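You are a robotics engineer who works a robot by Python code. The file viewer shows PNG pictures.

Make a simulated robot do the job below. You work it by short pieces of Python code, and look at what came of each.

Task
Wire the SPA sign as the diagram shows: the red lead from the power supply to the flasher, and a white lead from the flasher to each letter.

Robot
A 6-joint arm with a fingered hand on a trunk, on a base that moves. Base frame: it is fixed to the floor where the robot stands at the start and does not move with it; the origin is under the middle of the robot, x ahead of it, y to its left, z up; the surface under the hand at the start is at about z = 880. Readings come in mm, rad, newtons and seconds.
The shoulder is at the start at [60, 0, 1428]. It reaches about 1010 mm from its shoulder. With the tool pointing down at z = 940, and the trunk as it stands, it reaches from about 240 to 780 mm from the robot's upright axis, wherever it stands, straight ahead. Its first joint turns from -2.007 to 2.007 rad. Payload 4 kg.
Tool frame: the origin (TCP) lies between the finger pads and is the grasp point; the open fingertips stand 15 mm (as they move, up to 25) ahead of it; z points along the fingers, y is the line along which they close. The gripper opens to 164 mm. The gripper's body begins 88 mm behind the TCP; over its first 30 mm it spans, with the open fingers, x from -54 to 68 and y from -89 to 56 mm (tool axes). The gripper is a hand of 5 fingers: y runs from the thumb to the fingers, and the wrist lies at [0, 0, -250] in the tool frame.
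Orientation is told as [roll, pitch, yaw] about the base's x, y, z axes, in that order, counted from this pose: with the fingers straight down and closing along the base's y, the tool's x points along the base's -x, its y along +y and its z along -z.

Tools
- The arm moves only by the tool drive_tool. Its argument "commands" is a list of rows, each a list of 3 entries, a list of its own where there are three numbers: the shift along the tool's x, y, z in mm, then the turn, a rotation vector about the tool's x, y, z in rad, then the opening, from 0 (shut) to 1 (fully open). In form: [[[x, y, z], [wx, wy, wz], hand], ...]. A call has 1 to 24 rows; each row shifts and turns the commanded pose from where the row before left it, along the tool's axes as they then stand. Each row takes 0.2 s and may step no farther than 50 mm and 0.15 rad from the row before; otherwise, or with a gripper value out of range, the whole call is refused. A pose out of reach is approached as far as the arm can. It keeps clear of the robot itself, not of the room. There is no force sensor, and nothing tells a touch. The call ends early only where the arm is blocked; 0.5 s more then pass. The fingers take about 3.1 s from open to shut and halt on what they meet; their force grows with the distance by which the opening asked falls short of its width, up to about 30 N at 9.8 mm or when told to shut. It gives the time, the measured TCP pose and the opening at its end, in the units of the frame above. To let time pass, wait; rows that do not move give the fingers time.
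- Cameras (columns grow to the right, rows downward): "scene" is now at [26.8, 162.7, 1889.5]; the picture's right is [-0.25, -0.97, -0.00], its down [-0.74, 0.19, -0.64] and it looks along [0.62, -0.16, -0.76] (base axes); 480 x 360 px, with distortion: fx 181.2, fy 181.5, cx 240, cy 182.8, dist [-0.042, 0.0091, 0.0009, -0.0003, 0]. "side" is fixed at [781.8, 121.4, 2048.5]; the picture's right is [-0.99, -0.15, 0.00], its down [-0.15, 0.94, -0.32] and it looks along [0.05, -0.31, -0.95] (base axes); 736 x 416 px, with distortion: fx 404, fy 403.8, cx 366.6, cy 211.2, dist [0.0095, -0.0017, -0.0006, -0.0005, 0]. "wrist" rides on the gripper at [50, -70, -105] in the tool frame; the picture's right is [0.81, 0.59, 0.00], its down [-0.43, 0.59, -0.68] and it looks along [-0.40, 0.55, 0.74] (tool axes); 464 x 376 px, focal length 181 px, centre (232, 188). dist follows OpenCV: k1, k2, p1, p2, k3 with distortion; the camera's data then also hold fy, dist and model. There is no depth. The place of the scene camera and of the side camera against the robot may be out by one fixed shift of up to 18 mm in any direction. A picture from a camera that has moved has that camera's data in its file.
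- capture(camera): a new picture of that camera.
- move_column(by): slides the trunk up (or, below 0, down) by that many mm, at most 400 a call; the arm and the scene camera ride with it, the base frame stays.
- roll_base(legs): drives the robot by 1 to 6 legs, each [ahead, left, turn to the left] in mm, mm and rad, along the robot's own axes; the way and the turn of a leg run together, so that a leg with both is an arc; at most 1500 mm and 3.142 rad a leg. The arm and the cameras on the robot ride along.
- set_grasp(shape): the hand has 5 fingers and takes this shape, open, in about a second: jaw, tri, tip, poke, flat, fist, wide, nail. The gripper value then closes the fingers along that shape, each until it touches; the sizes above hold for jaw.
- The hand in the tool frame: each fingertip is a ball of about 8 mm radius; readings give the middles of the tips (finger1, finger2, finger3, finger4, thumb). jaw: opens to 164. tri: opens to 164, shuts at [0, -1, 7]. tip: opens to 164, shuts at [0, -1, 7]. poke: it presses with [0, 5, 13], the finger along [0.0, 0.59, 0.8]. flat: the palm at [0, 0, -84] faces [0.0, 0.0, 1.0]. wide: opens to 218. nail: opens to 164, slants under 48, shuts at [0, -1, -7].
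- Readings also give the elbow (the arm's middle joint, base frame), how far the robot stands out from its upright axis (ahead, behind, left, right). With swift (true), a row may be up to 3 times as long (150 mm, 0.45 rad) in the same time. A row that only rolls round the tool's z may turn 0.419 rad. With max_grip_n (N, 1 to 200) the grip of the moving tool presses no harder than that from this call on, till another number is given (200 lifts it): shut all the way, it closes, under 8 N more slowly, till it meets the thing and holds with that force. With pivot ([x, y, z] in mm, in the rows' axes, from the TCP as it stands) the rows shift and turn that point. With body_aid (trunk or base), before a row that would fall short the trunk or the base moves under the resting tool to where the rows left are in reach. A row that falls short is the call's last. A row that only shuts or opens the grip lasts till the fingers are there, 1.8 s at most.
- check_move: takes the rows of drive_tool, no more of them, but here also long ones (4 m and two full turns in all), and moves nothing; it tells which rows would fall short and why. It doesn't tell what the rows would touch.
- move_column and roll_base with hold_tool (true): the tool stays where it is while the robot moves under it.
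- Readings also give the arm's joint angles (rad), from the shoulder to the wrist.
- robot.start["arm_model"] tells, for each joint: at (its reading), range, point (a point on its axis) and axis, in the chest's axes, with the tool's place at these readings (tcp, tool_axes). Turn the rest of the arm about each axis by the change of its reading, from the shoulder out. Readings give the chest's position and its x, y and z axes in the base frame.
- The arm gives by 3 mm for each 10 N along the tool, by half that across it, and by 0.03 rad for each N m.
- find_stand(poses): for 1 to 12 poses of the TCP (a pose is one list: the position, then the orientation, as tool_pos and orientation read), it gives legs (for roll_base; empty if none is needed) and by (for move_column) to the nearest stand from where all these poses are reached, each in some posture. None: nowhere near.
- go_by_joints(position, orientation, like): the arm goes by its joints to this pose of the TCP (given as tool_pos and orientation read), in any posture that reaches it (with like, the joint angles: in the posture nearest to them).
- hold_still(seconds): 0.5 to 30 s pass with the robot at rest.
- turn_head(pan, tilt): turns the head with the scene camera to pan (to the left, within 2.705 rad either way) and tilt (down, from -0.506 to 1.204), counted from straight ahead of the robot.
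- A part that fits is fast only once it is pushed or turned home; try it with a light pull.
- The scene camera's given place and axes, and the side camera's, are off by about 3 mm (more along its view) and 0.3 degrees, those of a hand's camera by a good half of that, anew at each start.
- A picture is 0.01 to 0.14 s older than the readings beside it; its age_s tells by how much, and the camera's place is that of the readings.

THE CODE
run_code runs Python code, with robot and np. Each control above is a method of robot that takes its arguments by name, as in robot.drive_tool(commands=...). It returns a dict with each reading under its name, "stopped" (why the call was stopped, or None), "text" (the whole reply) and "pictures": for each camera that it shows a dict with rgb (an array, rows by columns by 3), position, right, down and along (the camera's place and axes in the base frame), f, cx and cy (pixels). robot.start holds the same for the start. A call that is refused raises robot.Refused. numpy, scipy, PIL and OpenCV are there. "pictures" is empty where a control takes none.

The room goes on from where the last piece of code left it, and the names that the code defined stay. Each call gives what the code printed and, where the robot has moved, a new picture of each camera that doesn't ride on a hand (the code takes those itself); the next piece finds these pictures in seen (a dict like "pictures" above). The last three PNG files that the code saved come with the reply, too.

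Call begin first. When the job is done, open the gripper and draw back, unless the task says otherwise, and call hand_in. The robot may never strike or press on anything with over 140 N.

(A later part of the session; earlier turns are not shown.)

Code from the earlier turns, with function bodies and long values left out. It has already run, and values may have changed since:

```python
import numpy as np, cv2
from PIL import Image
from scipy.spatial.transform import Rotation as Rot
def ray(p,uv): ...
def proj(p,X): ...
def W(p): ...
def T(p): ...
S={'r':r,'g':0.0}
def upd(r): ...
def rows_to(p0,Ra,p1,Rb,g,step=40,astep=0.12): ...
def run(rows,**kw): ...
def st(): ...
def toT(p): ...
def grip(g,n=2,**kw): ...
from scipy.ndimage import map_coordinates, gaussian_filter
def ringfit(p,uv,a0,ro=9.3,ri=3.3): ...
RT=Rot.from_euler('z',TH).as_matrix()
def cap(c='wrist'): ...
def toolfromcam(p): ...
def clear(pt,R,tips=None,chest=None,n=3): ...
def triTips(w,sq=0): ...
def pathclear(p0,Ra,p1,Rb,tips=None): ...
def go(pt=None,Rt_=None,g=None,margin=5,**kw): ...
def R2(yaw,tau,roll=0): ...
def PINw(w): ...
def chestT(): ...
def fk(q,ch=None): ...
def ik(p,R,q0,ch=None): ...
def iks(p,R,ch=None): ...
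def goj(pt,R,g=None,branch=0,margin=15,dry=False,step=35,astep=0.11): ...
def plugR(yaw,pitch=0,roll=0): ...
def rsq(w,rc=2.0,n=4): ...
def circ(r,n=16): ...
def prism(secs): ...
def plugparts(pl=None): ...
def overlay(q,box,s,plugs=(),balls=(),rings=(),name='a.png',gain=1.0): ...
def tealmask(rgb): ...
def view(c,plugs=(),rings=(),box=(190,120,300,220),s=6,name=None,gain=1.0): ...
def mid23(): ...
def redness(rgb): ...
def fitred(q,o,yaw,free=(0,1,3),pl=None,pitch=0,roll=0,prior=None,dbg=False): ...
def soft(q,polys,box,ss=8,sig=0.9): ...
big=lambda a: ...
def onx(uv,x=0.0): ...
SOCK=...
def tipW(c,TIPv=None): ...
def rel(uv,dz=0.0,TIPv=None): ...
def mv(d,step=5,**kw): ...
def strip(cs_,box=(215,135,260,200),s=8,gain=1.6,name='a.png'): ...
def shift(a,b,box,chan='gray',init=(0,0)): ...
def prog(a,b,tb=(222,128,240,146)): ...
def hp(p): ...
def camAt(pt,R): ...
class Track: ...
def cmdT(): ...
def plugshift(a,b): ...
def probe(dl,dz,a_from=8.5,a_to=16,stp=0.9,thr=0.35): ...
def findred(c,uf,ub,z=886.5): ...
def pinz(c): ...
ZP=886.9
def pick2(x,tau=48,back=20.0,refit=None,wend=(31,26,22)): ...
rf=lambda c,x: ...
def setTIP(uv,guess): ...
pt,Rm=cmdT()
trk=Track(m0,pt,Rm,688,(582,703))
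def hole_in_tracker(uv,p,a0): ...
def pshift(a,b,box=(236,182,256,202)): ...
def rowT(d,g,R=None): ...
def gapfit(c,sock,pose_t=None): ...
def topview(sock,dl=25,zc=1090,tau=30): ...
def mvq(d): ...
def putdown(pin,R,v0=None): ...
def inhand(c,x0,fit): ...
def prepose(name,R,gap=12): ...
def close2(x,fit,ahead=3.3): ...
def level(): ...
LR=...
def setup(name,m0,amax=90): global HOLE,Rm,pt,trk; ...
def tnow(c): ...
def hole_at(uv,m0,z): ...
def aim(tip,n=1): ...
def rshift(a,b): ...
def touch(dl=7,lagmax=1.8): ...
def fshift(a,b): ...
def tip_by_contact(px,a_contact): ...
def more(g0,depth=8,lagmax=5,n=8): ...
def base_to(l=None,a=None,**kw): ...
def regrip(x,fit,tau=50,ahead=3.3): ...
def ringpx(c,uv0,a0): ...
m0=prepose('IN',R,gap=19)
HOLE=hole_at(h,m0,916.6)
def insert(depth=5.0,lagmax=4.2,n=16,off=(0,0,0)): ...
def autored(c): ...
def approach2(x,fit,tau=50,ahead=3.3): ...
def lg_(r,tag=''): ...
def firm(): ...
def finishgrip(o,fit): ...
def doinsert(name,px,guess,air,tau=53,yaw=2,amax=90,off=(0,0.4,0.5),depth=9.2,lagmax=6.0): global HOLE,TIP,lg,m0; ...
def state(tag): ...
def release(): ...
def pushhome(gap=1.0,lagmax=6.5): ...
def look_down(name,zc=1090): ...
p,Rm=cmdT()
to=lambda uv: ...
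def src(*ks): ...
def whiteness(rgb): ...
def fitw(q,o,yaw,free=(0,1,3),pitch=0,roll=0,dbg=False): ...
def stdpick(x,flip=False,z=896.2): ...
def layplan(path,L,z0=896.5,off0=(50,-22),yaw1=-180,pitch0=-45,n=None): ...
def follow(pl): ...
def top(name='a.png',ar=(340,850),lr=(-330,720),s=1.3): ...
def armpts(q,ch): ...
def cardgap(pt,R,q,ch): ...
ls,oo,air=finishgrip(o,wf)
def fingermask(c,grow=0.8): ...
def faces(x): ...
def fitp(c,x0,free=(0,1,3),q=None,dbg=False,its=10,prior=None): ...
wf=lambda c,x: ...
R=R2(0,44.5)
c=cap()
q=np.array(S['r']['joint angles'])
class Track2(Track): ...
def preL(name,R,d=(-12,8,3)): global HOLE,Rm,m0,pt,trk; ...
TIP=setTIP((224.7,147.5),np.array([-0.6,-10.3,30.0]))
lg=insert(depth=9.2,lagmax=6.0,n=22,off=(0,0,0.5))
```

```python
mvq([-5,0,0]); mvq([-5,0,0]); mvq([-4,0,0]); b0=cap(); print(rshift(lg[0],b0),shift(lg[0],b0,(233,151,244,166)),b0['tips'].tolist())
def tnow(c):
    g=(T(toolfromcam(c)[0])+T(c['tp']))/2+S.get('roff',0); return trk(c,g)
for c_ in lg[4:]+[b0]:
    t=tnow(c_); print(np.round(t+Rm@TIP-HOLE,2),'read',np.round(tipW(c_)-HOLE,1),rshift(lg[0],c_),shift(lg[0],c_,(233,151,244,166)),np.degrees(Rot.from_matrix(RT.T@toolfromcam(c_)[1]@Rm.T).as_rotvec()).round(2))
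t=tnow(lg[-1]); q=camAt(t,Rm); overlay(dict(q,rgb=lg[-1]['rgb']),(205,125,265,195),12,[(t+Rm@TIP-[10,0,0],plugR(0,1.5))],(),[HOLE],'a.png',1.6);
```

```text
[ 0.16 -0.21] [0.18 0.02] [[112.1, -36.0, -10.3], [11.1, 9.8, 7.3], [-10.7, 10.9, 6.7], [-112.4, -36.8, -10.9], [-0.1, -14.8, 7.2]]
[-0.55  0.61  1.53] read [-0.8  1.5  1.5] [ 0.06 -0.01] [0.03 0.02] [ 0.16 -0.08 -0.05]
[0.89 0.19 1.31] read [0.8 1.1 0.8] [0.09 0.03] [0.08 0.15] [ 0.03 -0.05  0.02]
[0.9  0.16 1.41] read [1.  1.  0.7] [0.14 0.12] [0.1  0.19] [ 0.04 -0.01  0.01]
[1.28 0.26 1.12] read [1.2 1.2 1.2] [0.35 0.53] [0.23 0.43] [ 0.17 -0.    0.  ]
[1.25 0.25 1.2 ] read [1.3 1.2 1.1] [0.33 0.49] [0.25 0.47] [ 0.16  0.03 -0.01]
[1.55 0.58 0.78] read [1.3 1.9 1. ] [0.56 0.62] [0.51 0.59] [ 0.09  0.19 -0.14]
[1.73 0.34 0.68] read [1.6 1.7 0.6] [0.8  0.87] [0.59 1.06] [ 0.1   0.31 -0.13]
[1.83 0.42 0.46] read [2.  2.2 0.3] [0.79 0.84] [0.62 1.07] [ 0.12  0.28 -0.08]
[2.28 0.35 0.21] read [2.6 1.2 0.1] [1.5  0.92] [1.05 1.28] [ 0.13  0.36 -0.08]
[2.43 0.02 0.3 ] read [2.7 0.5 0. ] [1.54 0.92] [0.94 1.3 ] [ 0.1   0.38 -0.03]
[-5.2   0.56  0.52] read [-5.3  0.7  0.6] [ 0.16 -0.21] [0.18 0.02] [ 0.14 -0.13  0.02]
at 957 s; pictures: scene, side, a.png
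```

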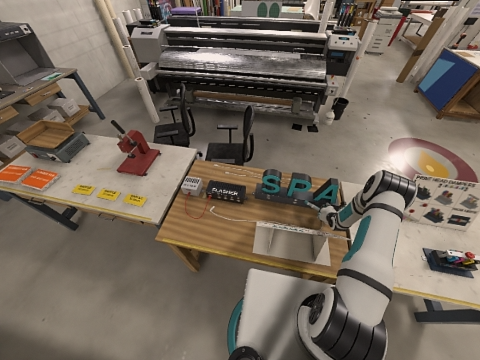

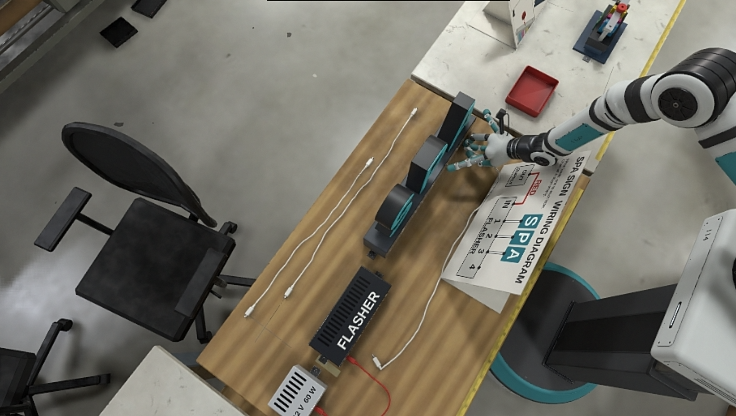

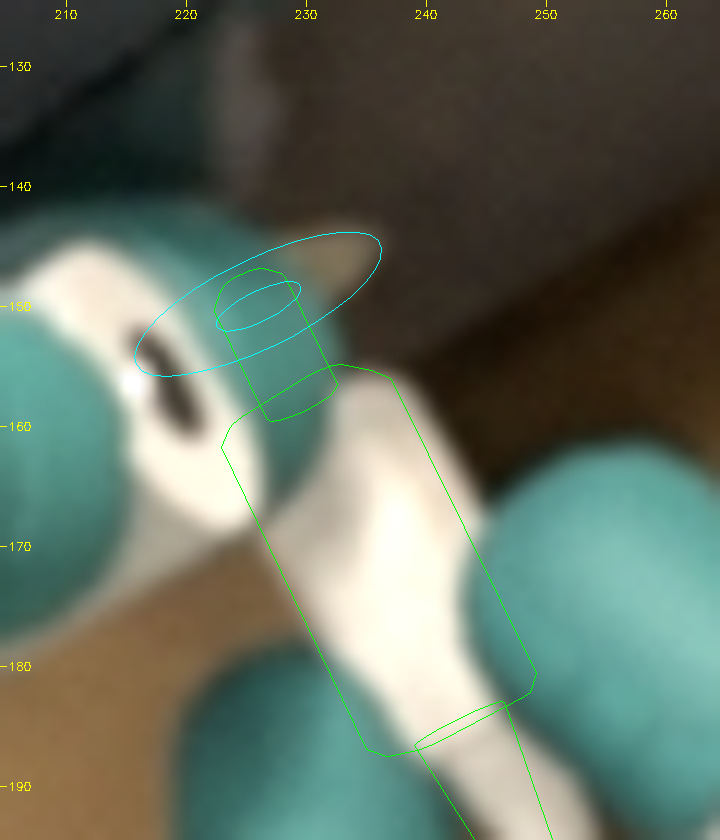

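```python
def insert2(off,depth=9.2,lagmax=6.0,n=24,rim=1.8,start=-3):
    off=np.array(off,float); g0,tp=aim(HOLE+[start,0,0]+off,2); print('start',np.round(tp-HOLE,2)); log=[g0]; d=tp-HOLE; lag=0
    for i in range(n):
        mvv=np.array([1.0,0,0])
        if d[0]<0.3 and lag<1.3:
            e=(off-d)[1:]; mvv[1:]=0.5*e*(np.abs(e)>0.35); 
            if d[0]>-1.2 and np.abs(e).max()>0.7 and i<8: mvv[0]=0.2
        mvq(mvv); c=cap(); t=tnow(c); lag=(cmdT()[0]+S['off']-t)[0]; ps=rshift(g0,c); log.append(c); d=t+Rm@TIP-HOLE
        print(np.round(d,2),'lag %.1f'%lag,ps,c['tips'][0][0],c['tips'][4][1:]); S['lag']=lag; S['depth']=d[0]
        if lag>lagmax or ps[1]>1.8 or d[0]-0.85*max(ps[1],0)>depth: break
        if lag>2.6 and d[0]<rim: print('RIM'); break
    return log
S['off']=tnow(b0)-cmdT()[0]
lg=insert2((0,0.6,-1.6))
strip([lg[0],lg[len(lg)//2]]+lg[-2:],box=(210,128,258,195),s=8,gain=1.4)
```

```text
start [-3.08  0.31 -2.11]
[-2.12  0.32 -1.17] lag 0.1 [0.3  0.21] 112.1 [-14.8   7.2]
[-0.88  0.23 -2.16] lag -0.2 [0.29 0.2 ] 112.1 [-14.8   7.2]
[ 0.43  0.85 -2.13] lag -0.5 [0.75 0.05] 112.1 [-14.8   7.2]
[ 0.81  1.29 -1.38] lag 0.1 [0.88 0.01] 112.1 [-14.8   7.2]
[ 1.82  1.03 -1.6 ] lag 0.1 [0.9  0.07] 112.1 [-14.8   7.2]
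[ 2.3   0.79 -1.58] lag 0.6 [0.94 0.3 ] 112.1 [-14.8   7.2]
[ 3.32  0.83 -1.83] lag 0.6 [1.02 0.45] 112.1 [-14.8   7.2]
[ 3.63  0.99 -1.79] lag 1.3 [1.11 0.56] 112.1 [-14.8   7.2]
[ 3.74  0.95 -1.85] lag 2.2 [1.19 0.64] 112.1 [-14.8   7.2]
[ 4.59  0.98 -2.37] lag 2.4 [1.27 0.7 ] 112.1 [-14.8   7.2]
[ 5.35  0.62 -2.44] lag 2.6 [1.32 0.89] 112.1 [-14.8   7.2]
[ 5.99  0.43 -2.92] lag 3.0 [1.38 1.2 ] 112.1 [-14.8   7.2]
[ 6.14  0.37 -3.11] lag 3.8 [1.4  1.22] 112.1 [-14.8   7.2]
[ 6.55  0.49 -2.6 ] lag 4.4 [1.78 1.47] 112.1 [-13.3   6.6]
[ 7.39  0.45 -3.31] lag 4.6 [2.36 1.78] 112.1 [-13.3   5.5]
[ 7.55  0.47 -4.  ] lag 5.4 [2.21 1.73] 112.1 [-13.3   5.5]
[ 7.17  0.48 -2.84] lag 6.8 [2.16 1.83] 112.1 [-13.3   5.5]
at 968 s; pictures: scene, side, a.png
```

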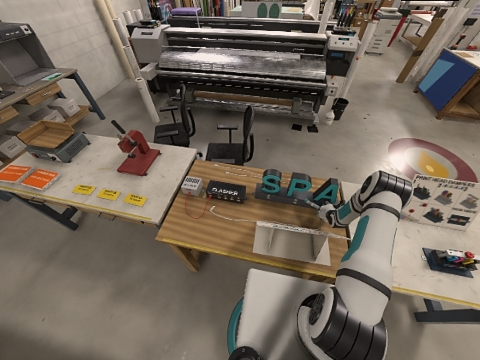

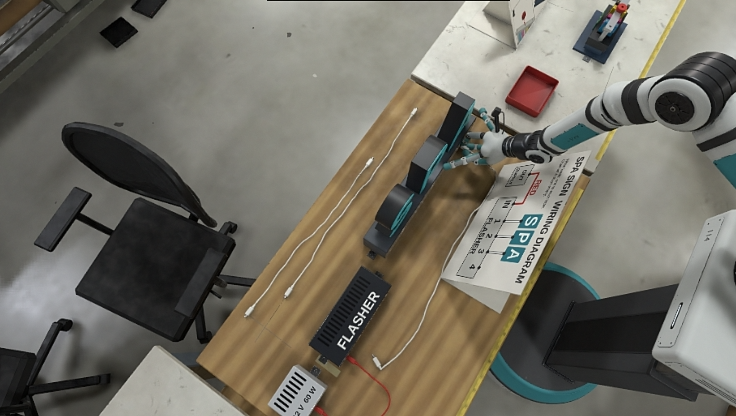

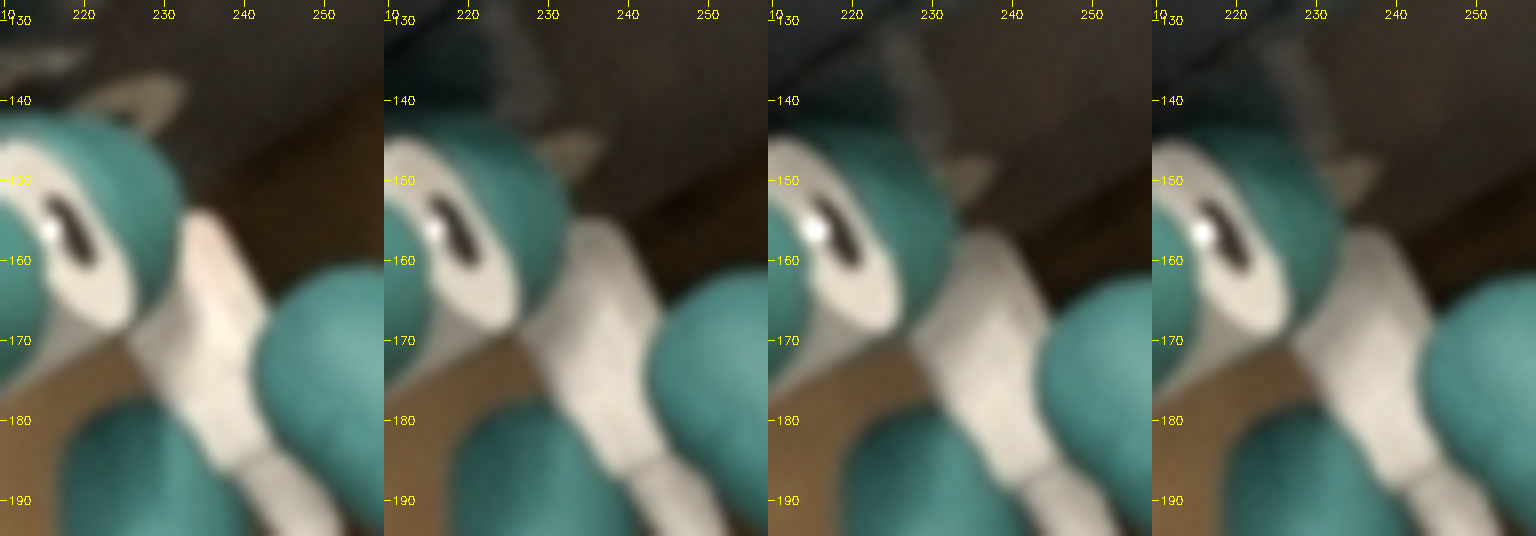

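```python
VP=np.array([0,11.5,6.8])
def pinchpos(c):
    t=tnow(c); f=c['tips']; return t,t+Rm@VP-HOLE,(cmdT()[0]+S['off']-t)
def lean(tau,yaw=0):
    global Rm
    p,Rc=cmdT(); Rn=R2(yaw,tau); pn=p+Rc@VP-Rn@VP; qq,_=ik(pn-[S.get('lag',0),0,0],Rn,S['r']['joint angles']); g=cardgap(pn-[S.get('lag',0),0,0],Rn,qq,chestT()); assert g.min()>6,g
    rows=rows_to(S['cp'],S['cR'],W(pn),RT@Rn,S['g'],5,0.03); run(rows); S['cp'],S['cR']=W(pn),RT@Rn; Rm=Rn; trk.R=Rn; return g
c=cap(); t,pp,lag=pinchpos(c); print(pp.round(2),lag.round(1)); g0=lg[0]
mvq([-1.5,0,0]); S['lag']=5; L2=[]
for tau in (46,47.5,48.5):
    g=lean(tau); c=cap(); t,pp,lag=pinchpos(c); L2.append(c); print(tau,g,pp.round(2),lag.round(1),rshift(g0,c),c['tips'][0][0],c['tips'][4][1:],c['tips'][1:3].tolist())
strip([lg[-1]]+L2,box=(210,128,258,195),s=8,gain=1.4)
```

```text
[-24.98   0.13  -1.61] [6.8 0.1 1.2]
46 [18.4 24.6 27.7] [-25.75   0.58   0.09] [ 6.  -0.3 -0.5] [1.79 1.4 ] 112.1 [-14.3   7.2] [[9.9, 11.8, 7.2], [-10.7, 11.2, 7.3]]
47.5 [12.4 18.5 21.7] [-25.69   0.7   -1.02] [ 6.  -0.5  0.6] [1.7  1.38] 112.1 [-14.3   7.2] [[11.1, 11.1, 7.0], [-10.7, 11.2, 7.3]]
48.5 [ 8.4 14.5 17.7] [-25.26   0.69  -1.66] [ 5.6 -0.5  1.3] [1.51 1.25] 112.1 [-14.3   7.2] [[9.1, 11.0, 6.4], [-10.7, 11.2, 7.3]]
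at 971 s; pictures: scene, side, a.png
```

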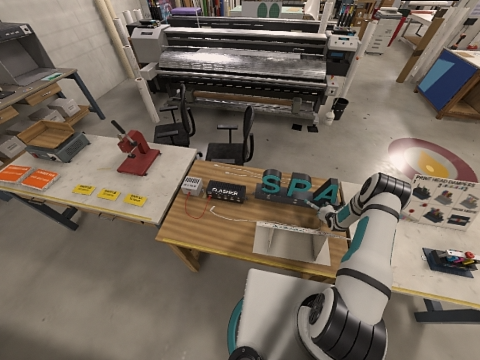

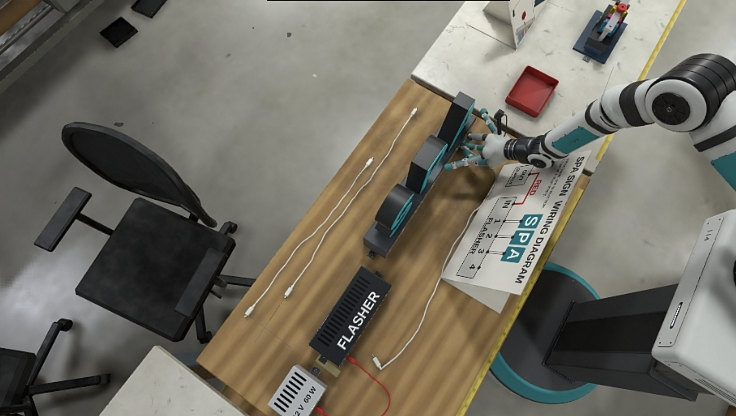

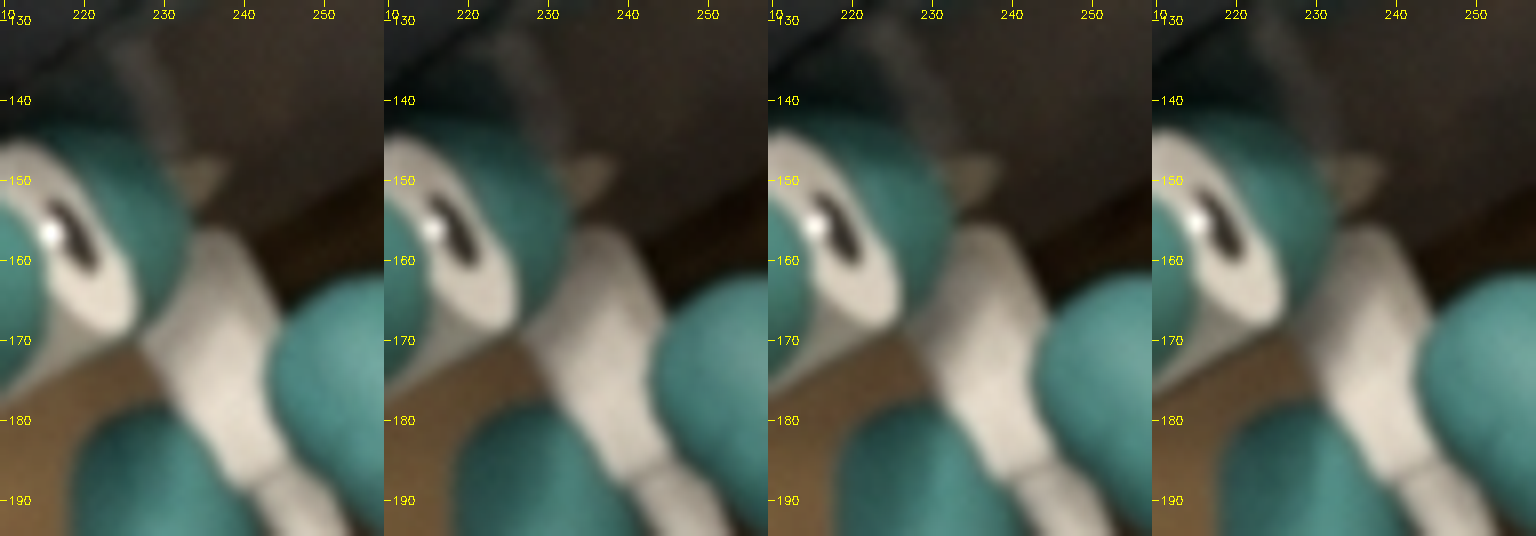

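```python
def push(g0,n=5,lagmax=7.0,psmax=2.3,step=0.9):
    L=[]
    for i in range(n):
        mvq([step,0,0]); c=cap(); t,pp,lag=pinchpos(c); ps=rshift(g0,c); L.append(c); S['lag']=lag[0]
        print(pp.round(2),lag.round(1),ps,shift(g0,c,(233,151,244,166)),c['tips'][0][0],c['tips'][4][1:])
        if lag[0]>lagmax or ps[1]>psmax: break
    return L
L3=push(g0); strip([L2[-1]]+L3[-3:],box=(210,128,258,195),s=8,gain=1.4)
```

```text
[-25.2    0.83  -1.76] [ 6.4 -0.6  1.4] [1.59 1.29] [2.47 2.  ] 112.1 [-14.3   7.2]
[-24.98   0.66  -1.82] [ 7.1 -0.4  1.4] [1.66 1.5 ] [2.54 2.5 ] 112.1 [-15.    5.7]
at 972 s; pictures: scene, side, a.png
```

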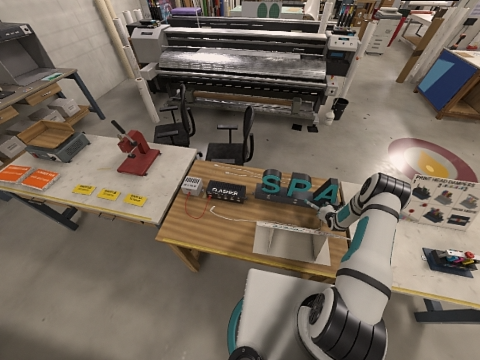

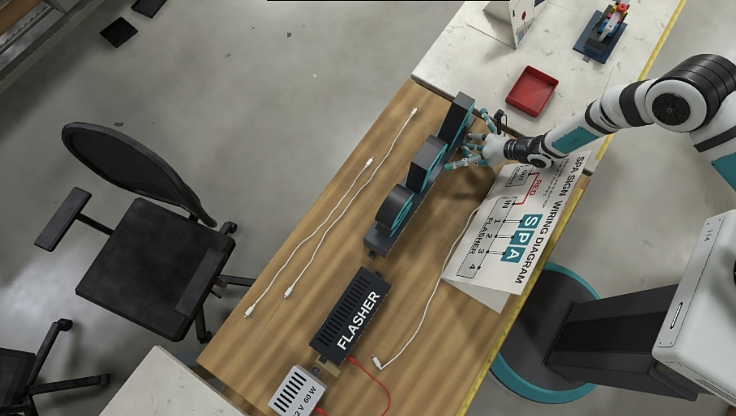

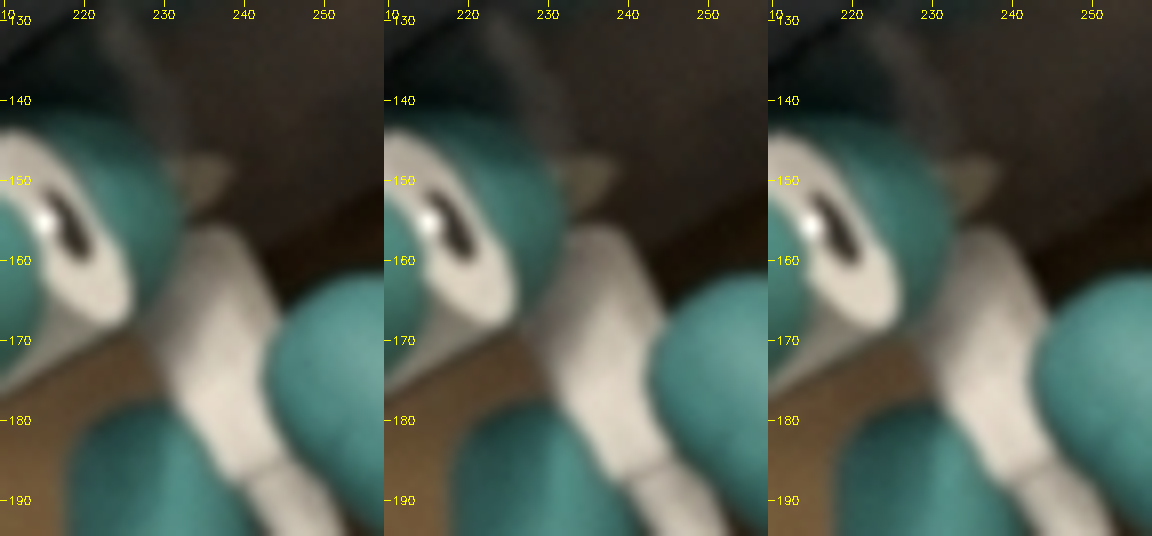

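```python
def rowL(d,g,tau,yaw=0):
    "one row: shift the pinch by d and lean about it"
    global Rm
    p,Rc=cmdT(); Rn=R2(yaw,tau); pn=p+Rc@VP-Rn@VP+np.array(d,float)
    row=[(Rc.T@(pn-p)).tolist(),Rot.from_matrix(Rc.T@Rn).as_rotvec().tolist(),float(g)]; S['cp'],S['cR'],S['g']=W(pn),RT@Rn,g; Rm=Rn; trk.R=Rn; return row
def state(tag):
    c=cap(); t=tnow(c); f=c['tips']
    print(tag,'pinch',np.round(t+Rm@(f[1]+f[2])/2-HOLE,1),'lag',np.round(cmdT()[0]+S['off']-t,1),'sep %.1f y %.1f T %.1f f1 %.0f'%(f[1,0]-f[2,0],f[1:3,1].mean(),f[4,1],f[0,0])); return c
def release2(t0,t1):
    log=[]; mvq([-max(S['lag']-2.3,0),0,0]); log.append(state('unload'))
    grip(8/164,2,max_grip_n=1); upd(robot.hold_still(seconds=0.6)); log.append(state('1N'))
    f=log[-1]['tips']
    if f[1,0]-f[2,0]<23.0: print('NOT RELAXED'); return log
    ts=np.linspace(t0,t1,4)
    run([rowL([-2,0,4],32/164,ts[1]),rowL([-4,0,3],32/164,ts[2]),rowL([-3,0,1],32/164,ts[3]),rowT([0,0,0],32/164)],max_grip_n=10); upd(robot.hold_still(seconds=1.5)); log.append(state('open'))
    mvq([-2,0,10]); log.append(cap())
    return log
rl=release2(48.5,46); strip(rl,box=(210,128,262,200),s=7,gain=1.4)
```

```text
unload pinch [-24.4   1.   -0.4] lag [ 2.8 -0.3  0.6] sep 21.7 y 10.3 T -15.0 f1 112
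1N pinch [-24.2   1.6  -0.6] lag [ 1.5 -0.8 -0.7] sep 24.4 y 12.2 T -13.9 f1 107
open pinch [-38.    0.2   3.4] lag [ 0.8  0.1 -1.4] sep 27.9 y 19.3 T -23.8 f1 112
at 982 s; pictures: scene, side, a.png
```

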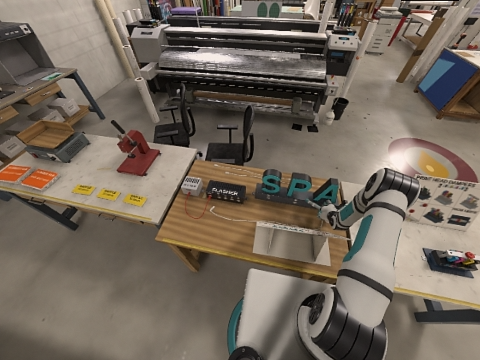

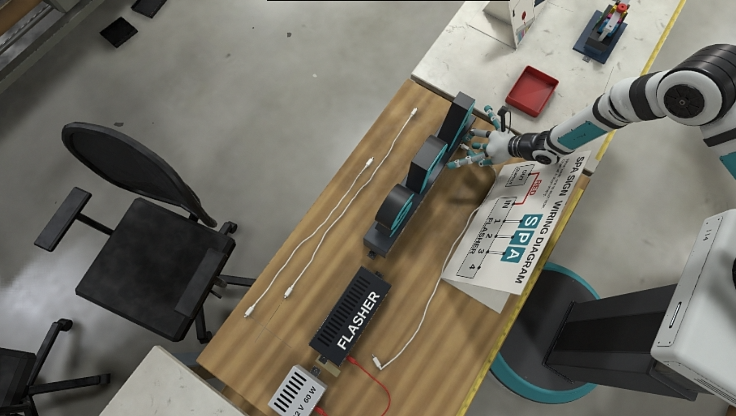

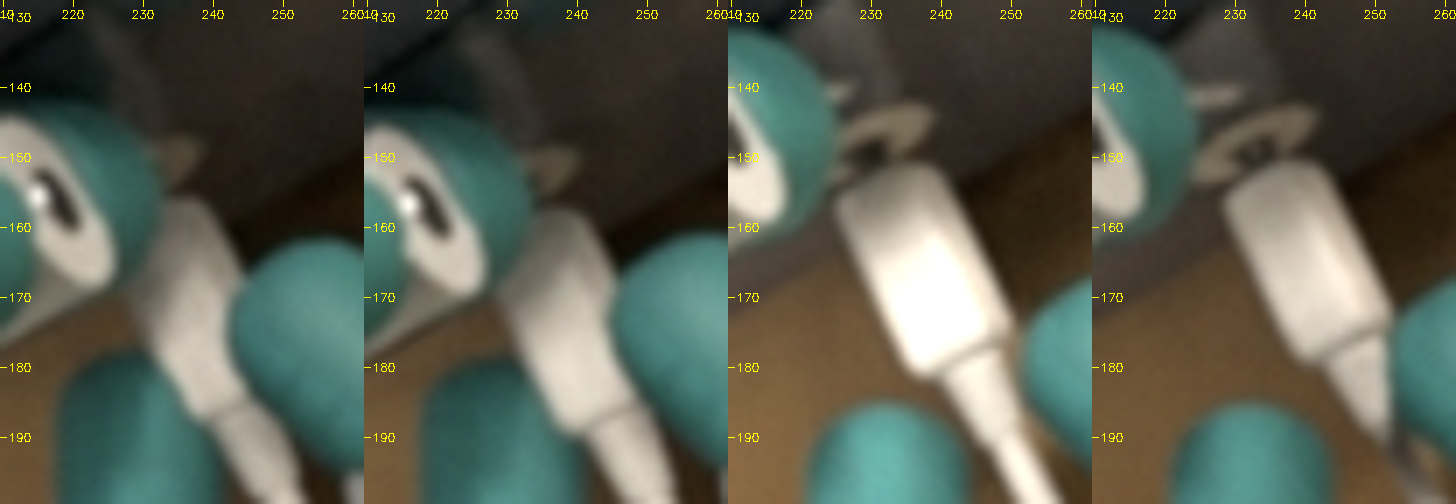

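```python
HOLE=np.array([743.3,-217.5,914.6])
def gapw(c,name='b.png',g0=4):
    t=tnow(c); q=dict(camAt(t,Rm),rgb=c['rgb']); x=fitp(c,[HOLE[0]-g0,HOLE[1],HOLE[2],0,0,0],q=q,its=12)
    overlay(q,(210,128,270,200),10,[(x[:3],plugR(*x[3:]))],(),[HOLE],name,1.4); print('front face rel. hole',np.round(x[:3]-HOLE,1),'yaw %.1f'%x[3]); return x
xg=gapw(rl[2]); xg=gapw(rl[3])
def pushhome2(gap,lagmax=7.0,stop=-27.5):
    rear=HOLE[0]-gap-25; base=np.array([rear-9.5,HOLE[1],HOLE[2]]); off=S['off']
    p1=base-Rm@PINw(16); qq,_=ik(p1,Rm,S['r']['joint angles']); g=cardgap(p1,Rm,qq,chestT()); print('card',g); assert g.min()>5
    for w,db in ((32,-2),(23,0),(16,0)):
        p,_=cmdT(); d=base+[db,0,0]-Rm@PINw(w)-off-p; n=int(np.linalg.norm(d)//8)+1; run([rowT(d/n,w/164) for _ in range(n)],max_grip_n=10); r=grip(w/164,2)
    c=cap(); t=tnow(c); S['off']=t-cmdT()[0]; log=[c]
    v=np.array([0,12.8,6.4]); e=HOLE-(t+Rm@v); print('pinch',np.round(-e,1),r['fingertips']); mvq([1.5,e[1]*0.7,e[2]*0.7+0.8])
    for i in range(14):
        r=mvq([1.5,0,0]); c=cap(); log.append(c); t=tnow(c); lag=(cmdT()[0]+S['off']-t)[0]; d=t+Rm@v-HOLE; S['lag']=lag
        print(np.round(d,1),'lag %.1f'%lag,c['tips'][[1,2],0],c['tips'][[1,2],1],c['tips'][0][0],c['tips'][4][1:])
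        if lag>lagmax or d[0]>stop or r['stopped']: break
    return log
ph=pushhome2(HOLE[0]-xg[0]); strip([ph[0],ph[len(ph)//2]]+ph[-2:],box=(210,128,262,200),s=7,gain=1.4)
```

```text
front face rel. hole [-3.3  0.3  0. ] yaw 0.1
front face rel. hole [-4.2  0.1  0. ] yaw 0.5
card [ 8.2 13.7 18. ]
pinch [-39.2  -0.4  -0.2] [[103.9, -34.4, -4.3], [10.1, 11.8, 5.4], [-9.6, 11.4, 5.4], [-104.1, -33.8, -3.6], [-0.5, -12.2, 5.5]]
[-37.1  -0.3   1.7] lag 0.9 [ 9.7 -9.1] [12.9 13.1] 111.8 [-15.5   7.7]
[-36.3   0.1   0.3] lag 1.6 [ 10.5 -10.6] [12.3 13.2] 111.8 [-15.8   6.5]
[-35.6  -0.   -0.6] lag 2.4 [  9.3 -10.2] [13.5 14. ] 111.8 [-15.8   6.5]
[-35.3   0.3  -0.5] lag 3.6 [10.5 -9.9] [12.6 12.9] 111.8 [-15.8   6.5]
[-34.5   0.1  -0.5] lag 4.3 [10.2 -9.2] [13.5 14.4] 111.8 [-15.8   6.5]
[-32.    0.5   0.1] lag 3.3 [ 8.8 -9.3] [13.3 13. ] 111.8 [-15.8   6.5]
[-31.1   0.1  -0.2] lag 3.9 [ 8.8 -9.3] [13.3 13. ] 111.8 [-15.8   6.5]
[-30.9   0.   -0.1] lag 5.2 [ 8.8 -9.3] [13.3 13. ] 111.8 [-15.8   6.5]
[-30.6   0.3   0.8] lag 6.4 [ 9.9 -9.4] [14.6 13. ] 111.8 [-15.8   6.5]
[-30.2   0.2   0.3] lag 7.5 [10.3 -8.6] [13.2 12.8] 111.8 [-15.8   6.5]
at 994 s; pictures: scene, side, b.png, a.png
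```

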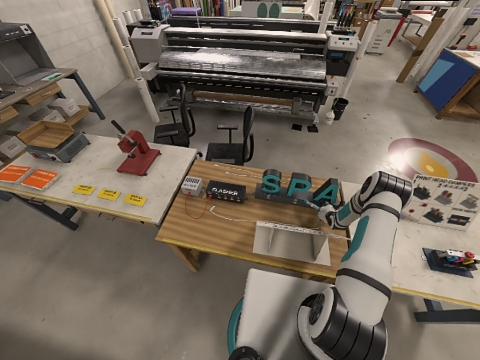

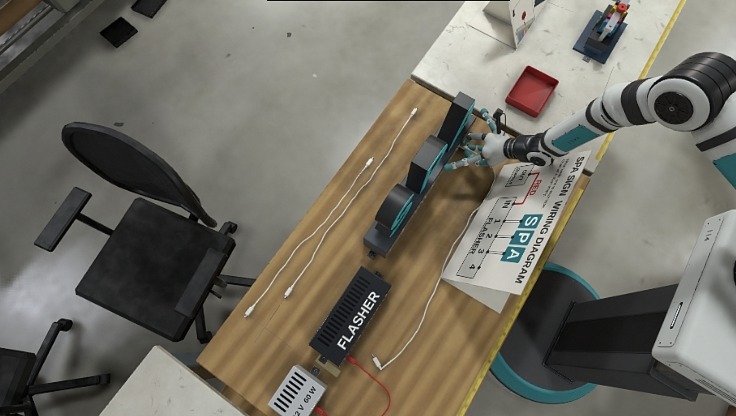

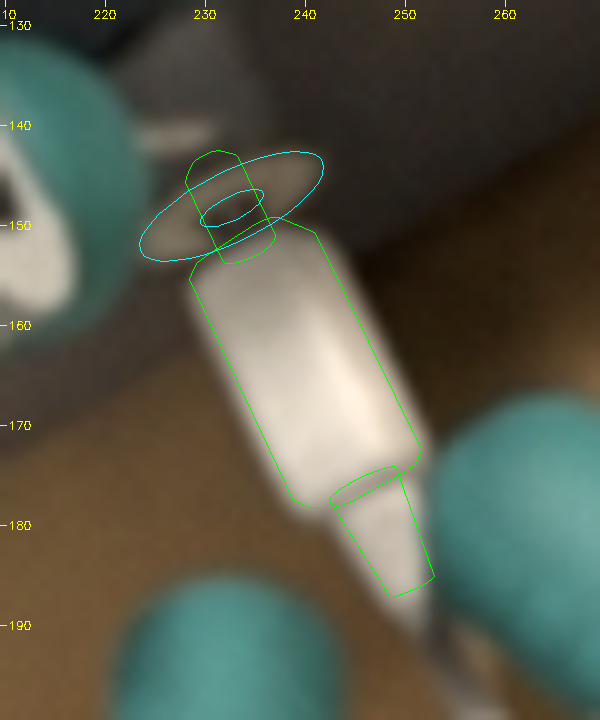

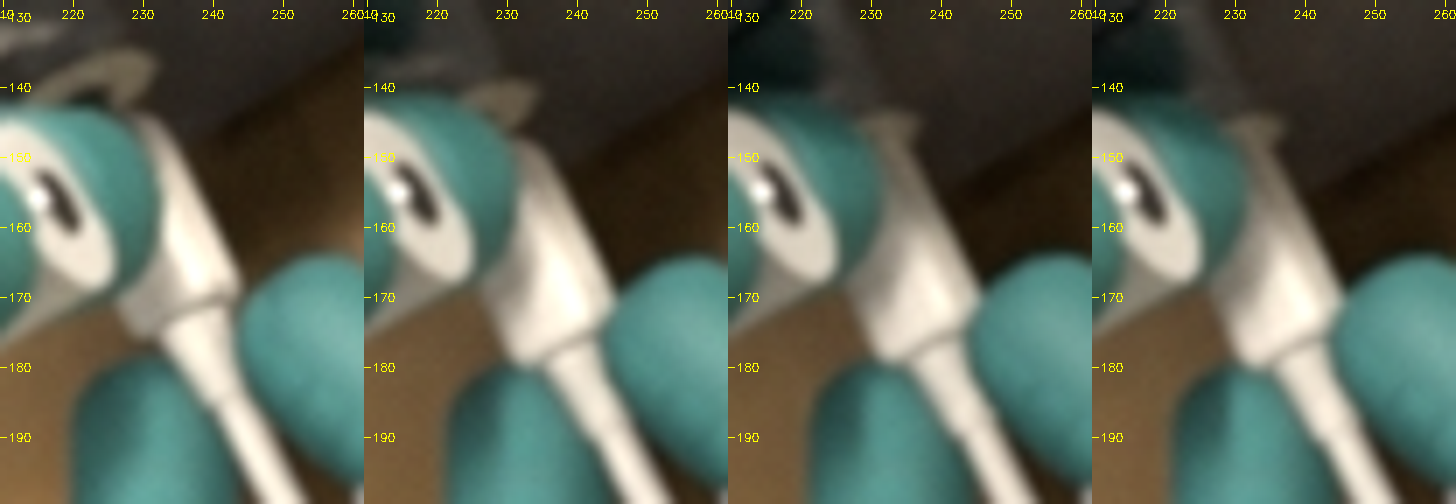

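```python
def letgo():
    mvq([-max(S['lag']-2.5,0),0,0]); grip(8/164,2,max_grip_n=1); upd(robot.hold_still(seconds=0.5)); state('1N')
    run([rowT([-1.5,0,2],28/164),rowT([-2,0,2],28/164),rowT([0,0,0],28/164)],max_grip_n=10); upd(robot.hold_still(seconds=2)); a_=state('open')
    mvq([-1,0,8]); mvq([-1,0,10]); return [a_,cap()]
lv=letgo(); gapw(lv[0],g0=0.5); gapw(lv[1],g0=0.5); strip(lv,box=(210,128,270,200),s=10,gain=1.4)
```

```text
1N pinch [-30.8  -0.3   0.2] lag [ 2.9 -1.  -0.2] sep 19.7 y 13.4 T -15.2 f1 109
open pinch [-35.8   2.    0.8] lag [ 0.9 -2.  -0.1] sep 25.8 y 18.3 T -22.6 f1 112
front face rel. hole [0.7 0.  0. ] yaw -1.1
front face rel. hole [ 1.3 -0.4  0. ] yaw -1.3
at 1005 s; pictures: scene, side, b.png, a.png
```

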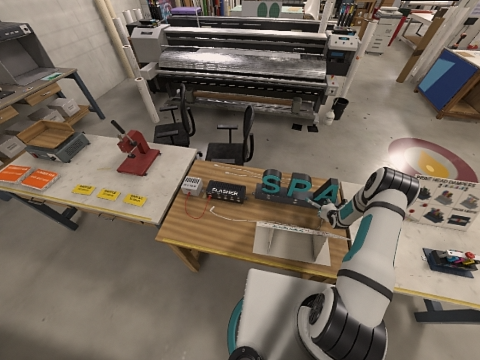

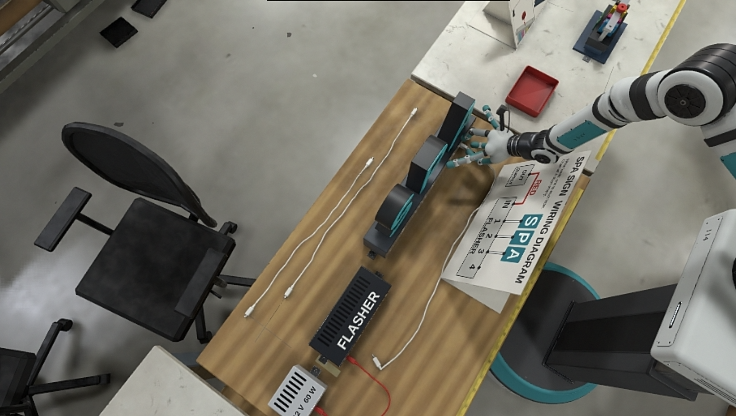

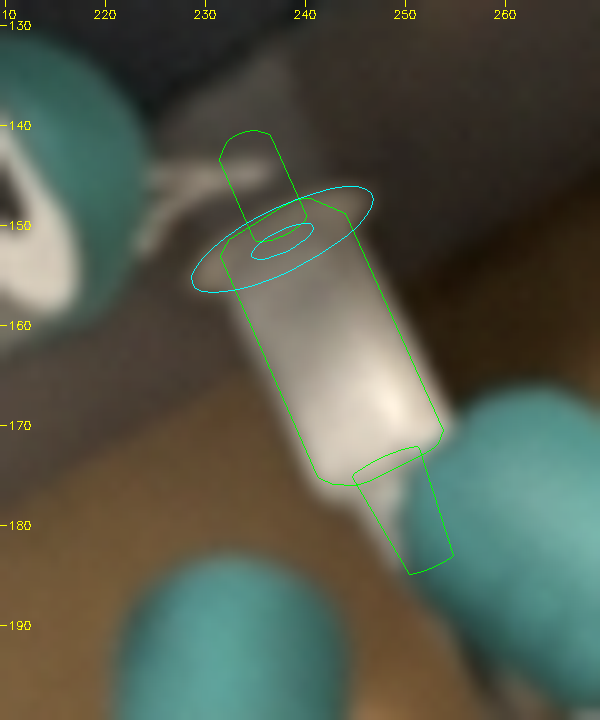

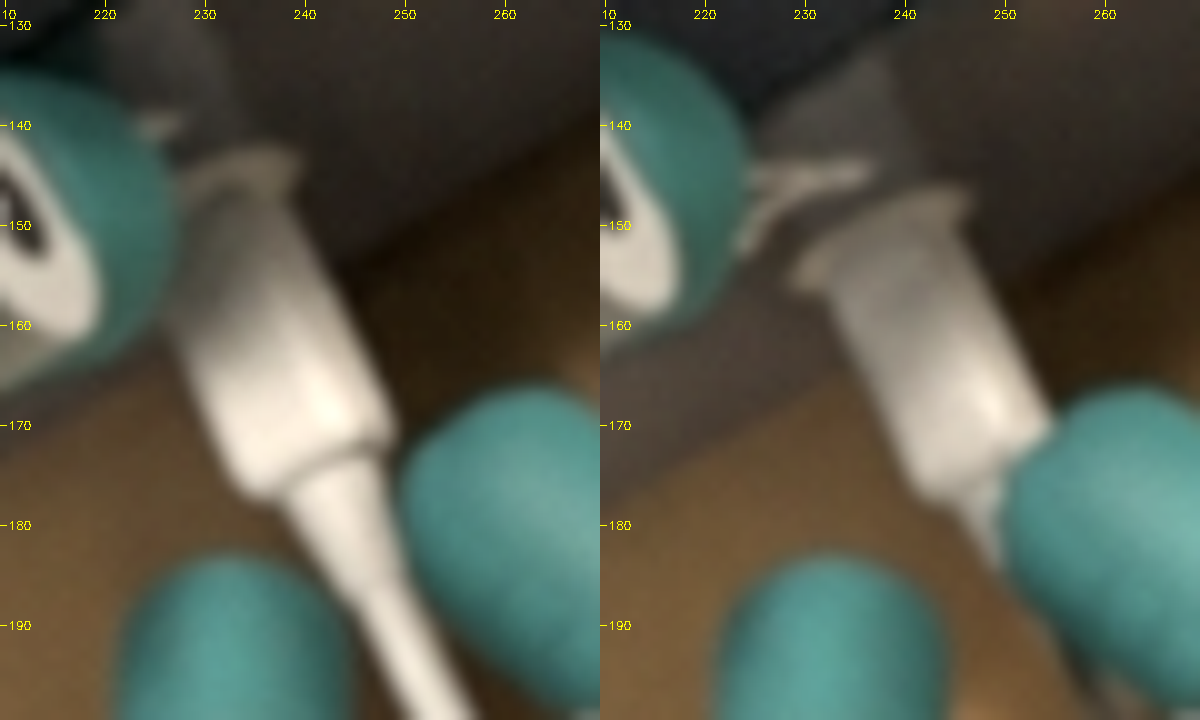

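```python
R=R2(0,44); p,_=cmdT(); go([p[0]-2,p[1],985],R,step=10,margin=None); go([695,p[1],1060],R,step=20); go([660,p[1],1200],R,38/164)
print([clear(np.array([660,l_,1200.]),R,chest=(40,l_+170,1428),n=1) for l_ in (-100,100,300)])
base_to(l=200,a=0); base_to(l=610,a=0)
sd=top(ar=(450,800),lr=(150,650),s=2.5)
```

```text
[[(112.2, 'letters', 'Ttip')], [(112.2, 'letters', 'Ttip')], [(129.5, 'letters', 'f1tip')]]
chest(table) [  -0.3  197.4 1427.9] heading 0.4
t 1010.9 TCP(table) [ 616.6   29.5 1197.7] rpy(table,deg) [-43.8   0.   90. ] w 36.8 q [0.421, 0.489, 0.0, 2.176, 2.265, 0.374, 0.532]
chest(table) [  -3.5  605.7 1428.6] heading 0.6
t 1013.6 TCP(table) [ 615.2  438.3 1199.1] rpy(table,deg) [-43.8   0.1  90.4] w 36.8 q [0.422, 0.489, 0.0, 2.176, 2.264, 0.374, 0.534]
at 1014 s; pictures: scene, side, a.png
```

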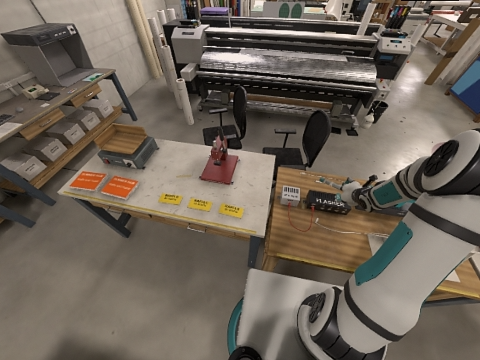

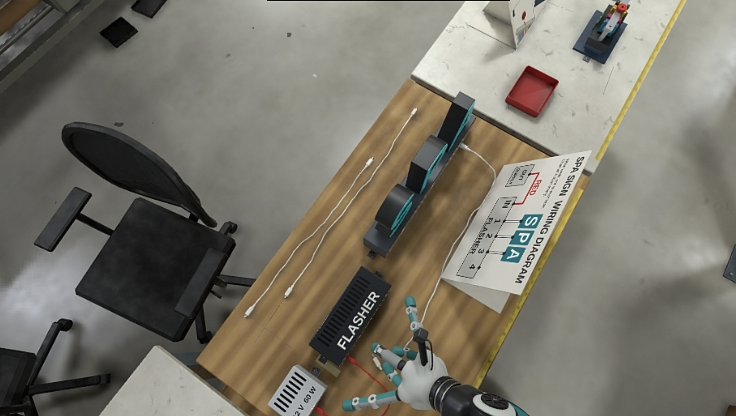

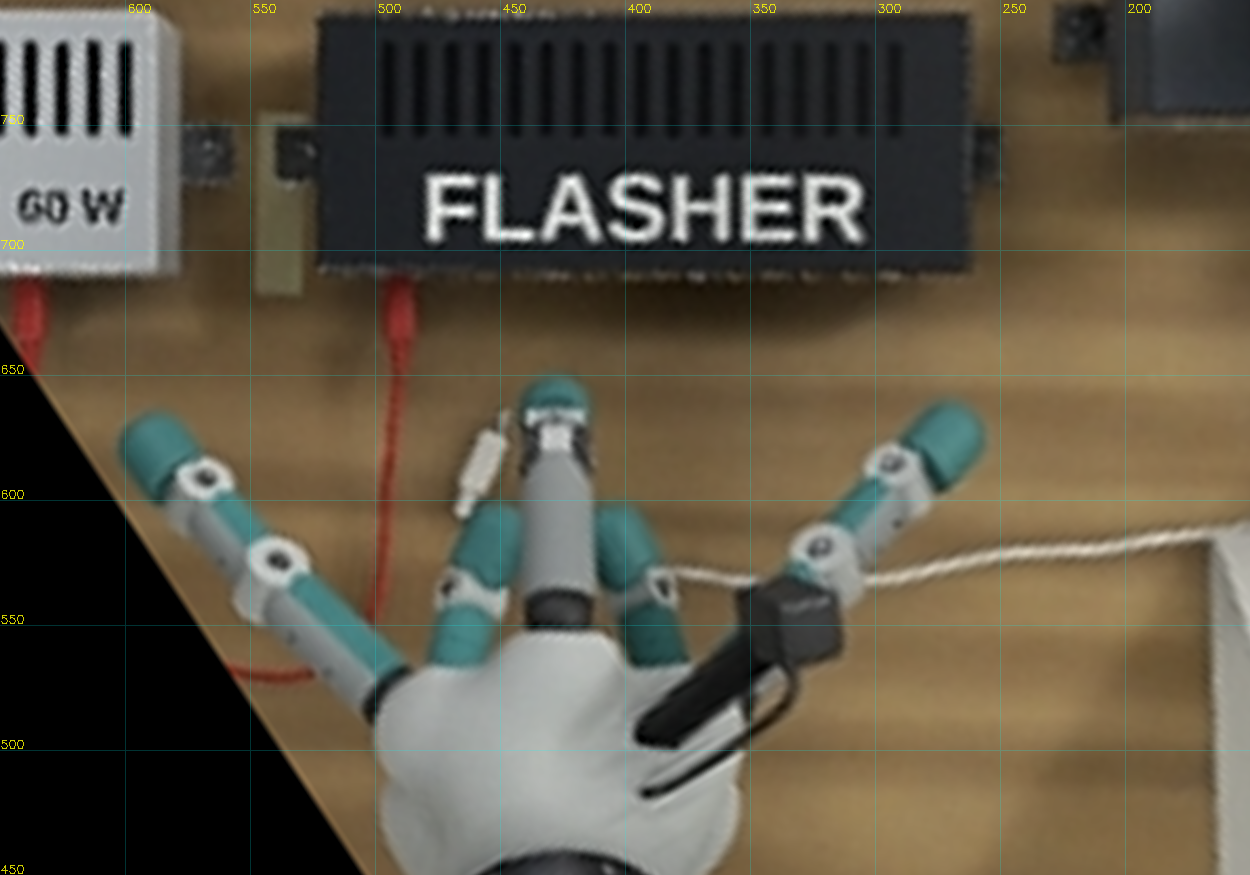

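```python
base_to(l=660,a=0,hold_tool=True)
R=R2(-8,33); pin=np.array([606,464,889.5]); print(iks(pin-R@PINw(32),R)[0],clear(pin-R@PINw(32),R,triTips(32)))
go(pin+[0,0,120]-R@PINw(38),R,38/164); go(pin+[0,0,16]-R@PINw(38),R,step=20); c=cap()
x=fitw(toT(c),[624,457,ZP],-22)[0]; print(x.round(1)); x=wf(c,x); print(x.round(1)); view(c,[(x[:3],plugR(*x[3:]))],box=(170,100,320,230),s=6,gain=1.2,name='a.png');
```

```text
chest(table) [  -2.1  660.  1428.3] heading 0.6
t 1015.5 TCP(table) [ 613.2  438.9 1200.4] rpy(table,deg) [-43.8   0.1  90.4] w 36.8 q [0.538, 0.525, 0.0, 2.107, 2.018, 0.401, 0.689]
(0.1, array([0.41 , 1.245, 0.   , 1.701, 2.765, 0.391, 0.131])) [(0.3, 'table', 'f2tip'), (23.2, 'supply', 'f4tip'), (34.1, 'flasher', 'T')]
DEVIATION [ 1.   1.6 -3.6] 0.005 
[621.8 460.2 886.9 -24.1   0.    0. ]
[621.8 460.  886.9 -24.8   0.    0. ]
at 1019 s; pictures: scene, side, a.png
```

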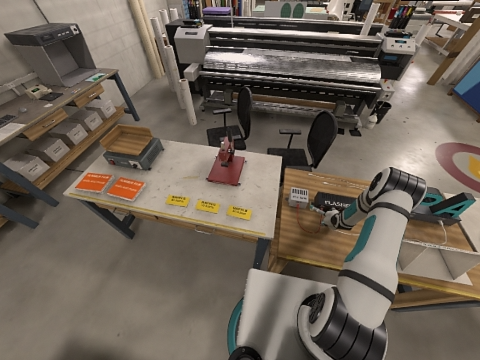

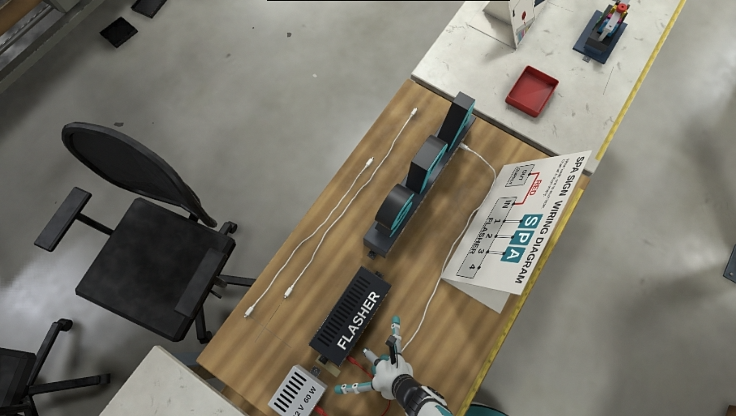

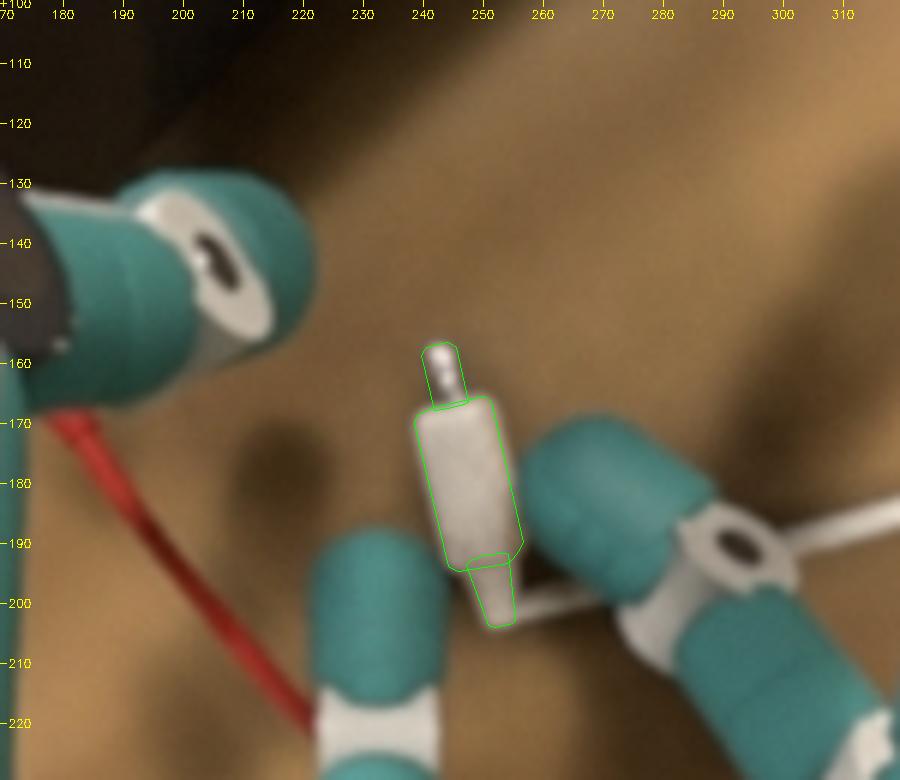

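```python
def roughpinch(x,yaw,tau=33,ahead=7):
    R=R2(yaw,tau); pin=x[:3]-plugR(x[3])[:,0]*(25-ahead); pin[2]=890
    go(pin-R@PINw(38),R,margin=None,chk=False,step=6,max_grip_n=10); pin[2]=888.8
    for w in (32,27,22,19):
        go(pin-R@PINw(w),R,w/164,margin=None,chk=False); grip(w/164,3)
    k=cap(); grip(16/164,2); upd(robot.hold_still(seconds=1.5)); mv([0,0,6],step=6); upd(robot.hold_still(seconds=1)); k2=cap(); print(k2['tips'].tolist()); return [k,k2]
def pinto(pin,yaw,tau,step=10,margin=3):
    R=R2(yaw,tau); go(np.array(pin,float)-R@np.array([0,13,6.5]),R,step=step,margin=margin)
ks=roughpinch(x,-8); strip(ks,box=(205,135,275,205),s=8,gain=1.2)
```

```text
[[112.8, -36.8, -10.8], [11.6, 12.6, 7.1], [-11.1, 13.6, 7.5], [-112.8, -35.6, -10.7], [0.4, -15.8, 5.9]]
at 1031 s; pictures: scene, side, a.png
```

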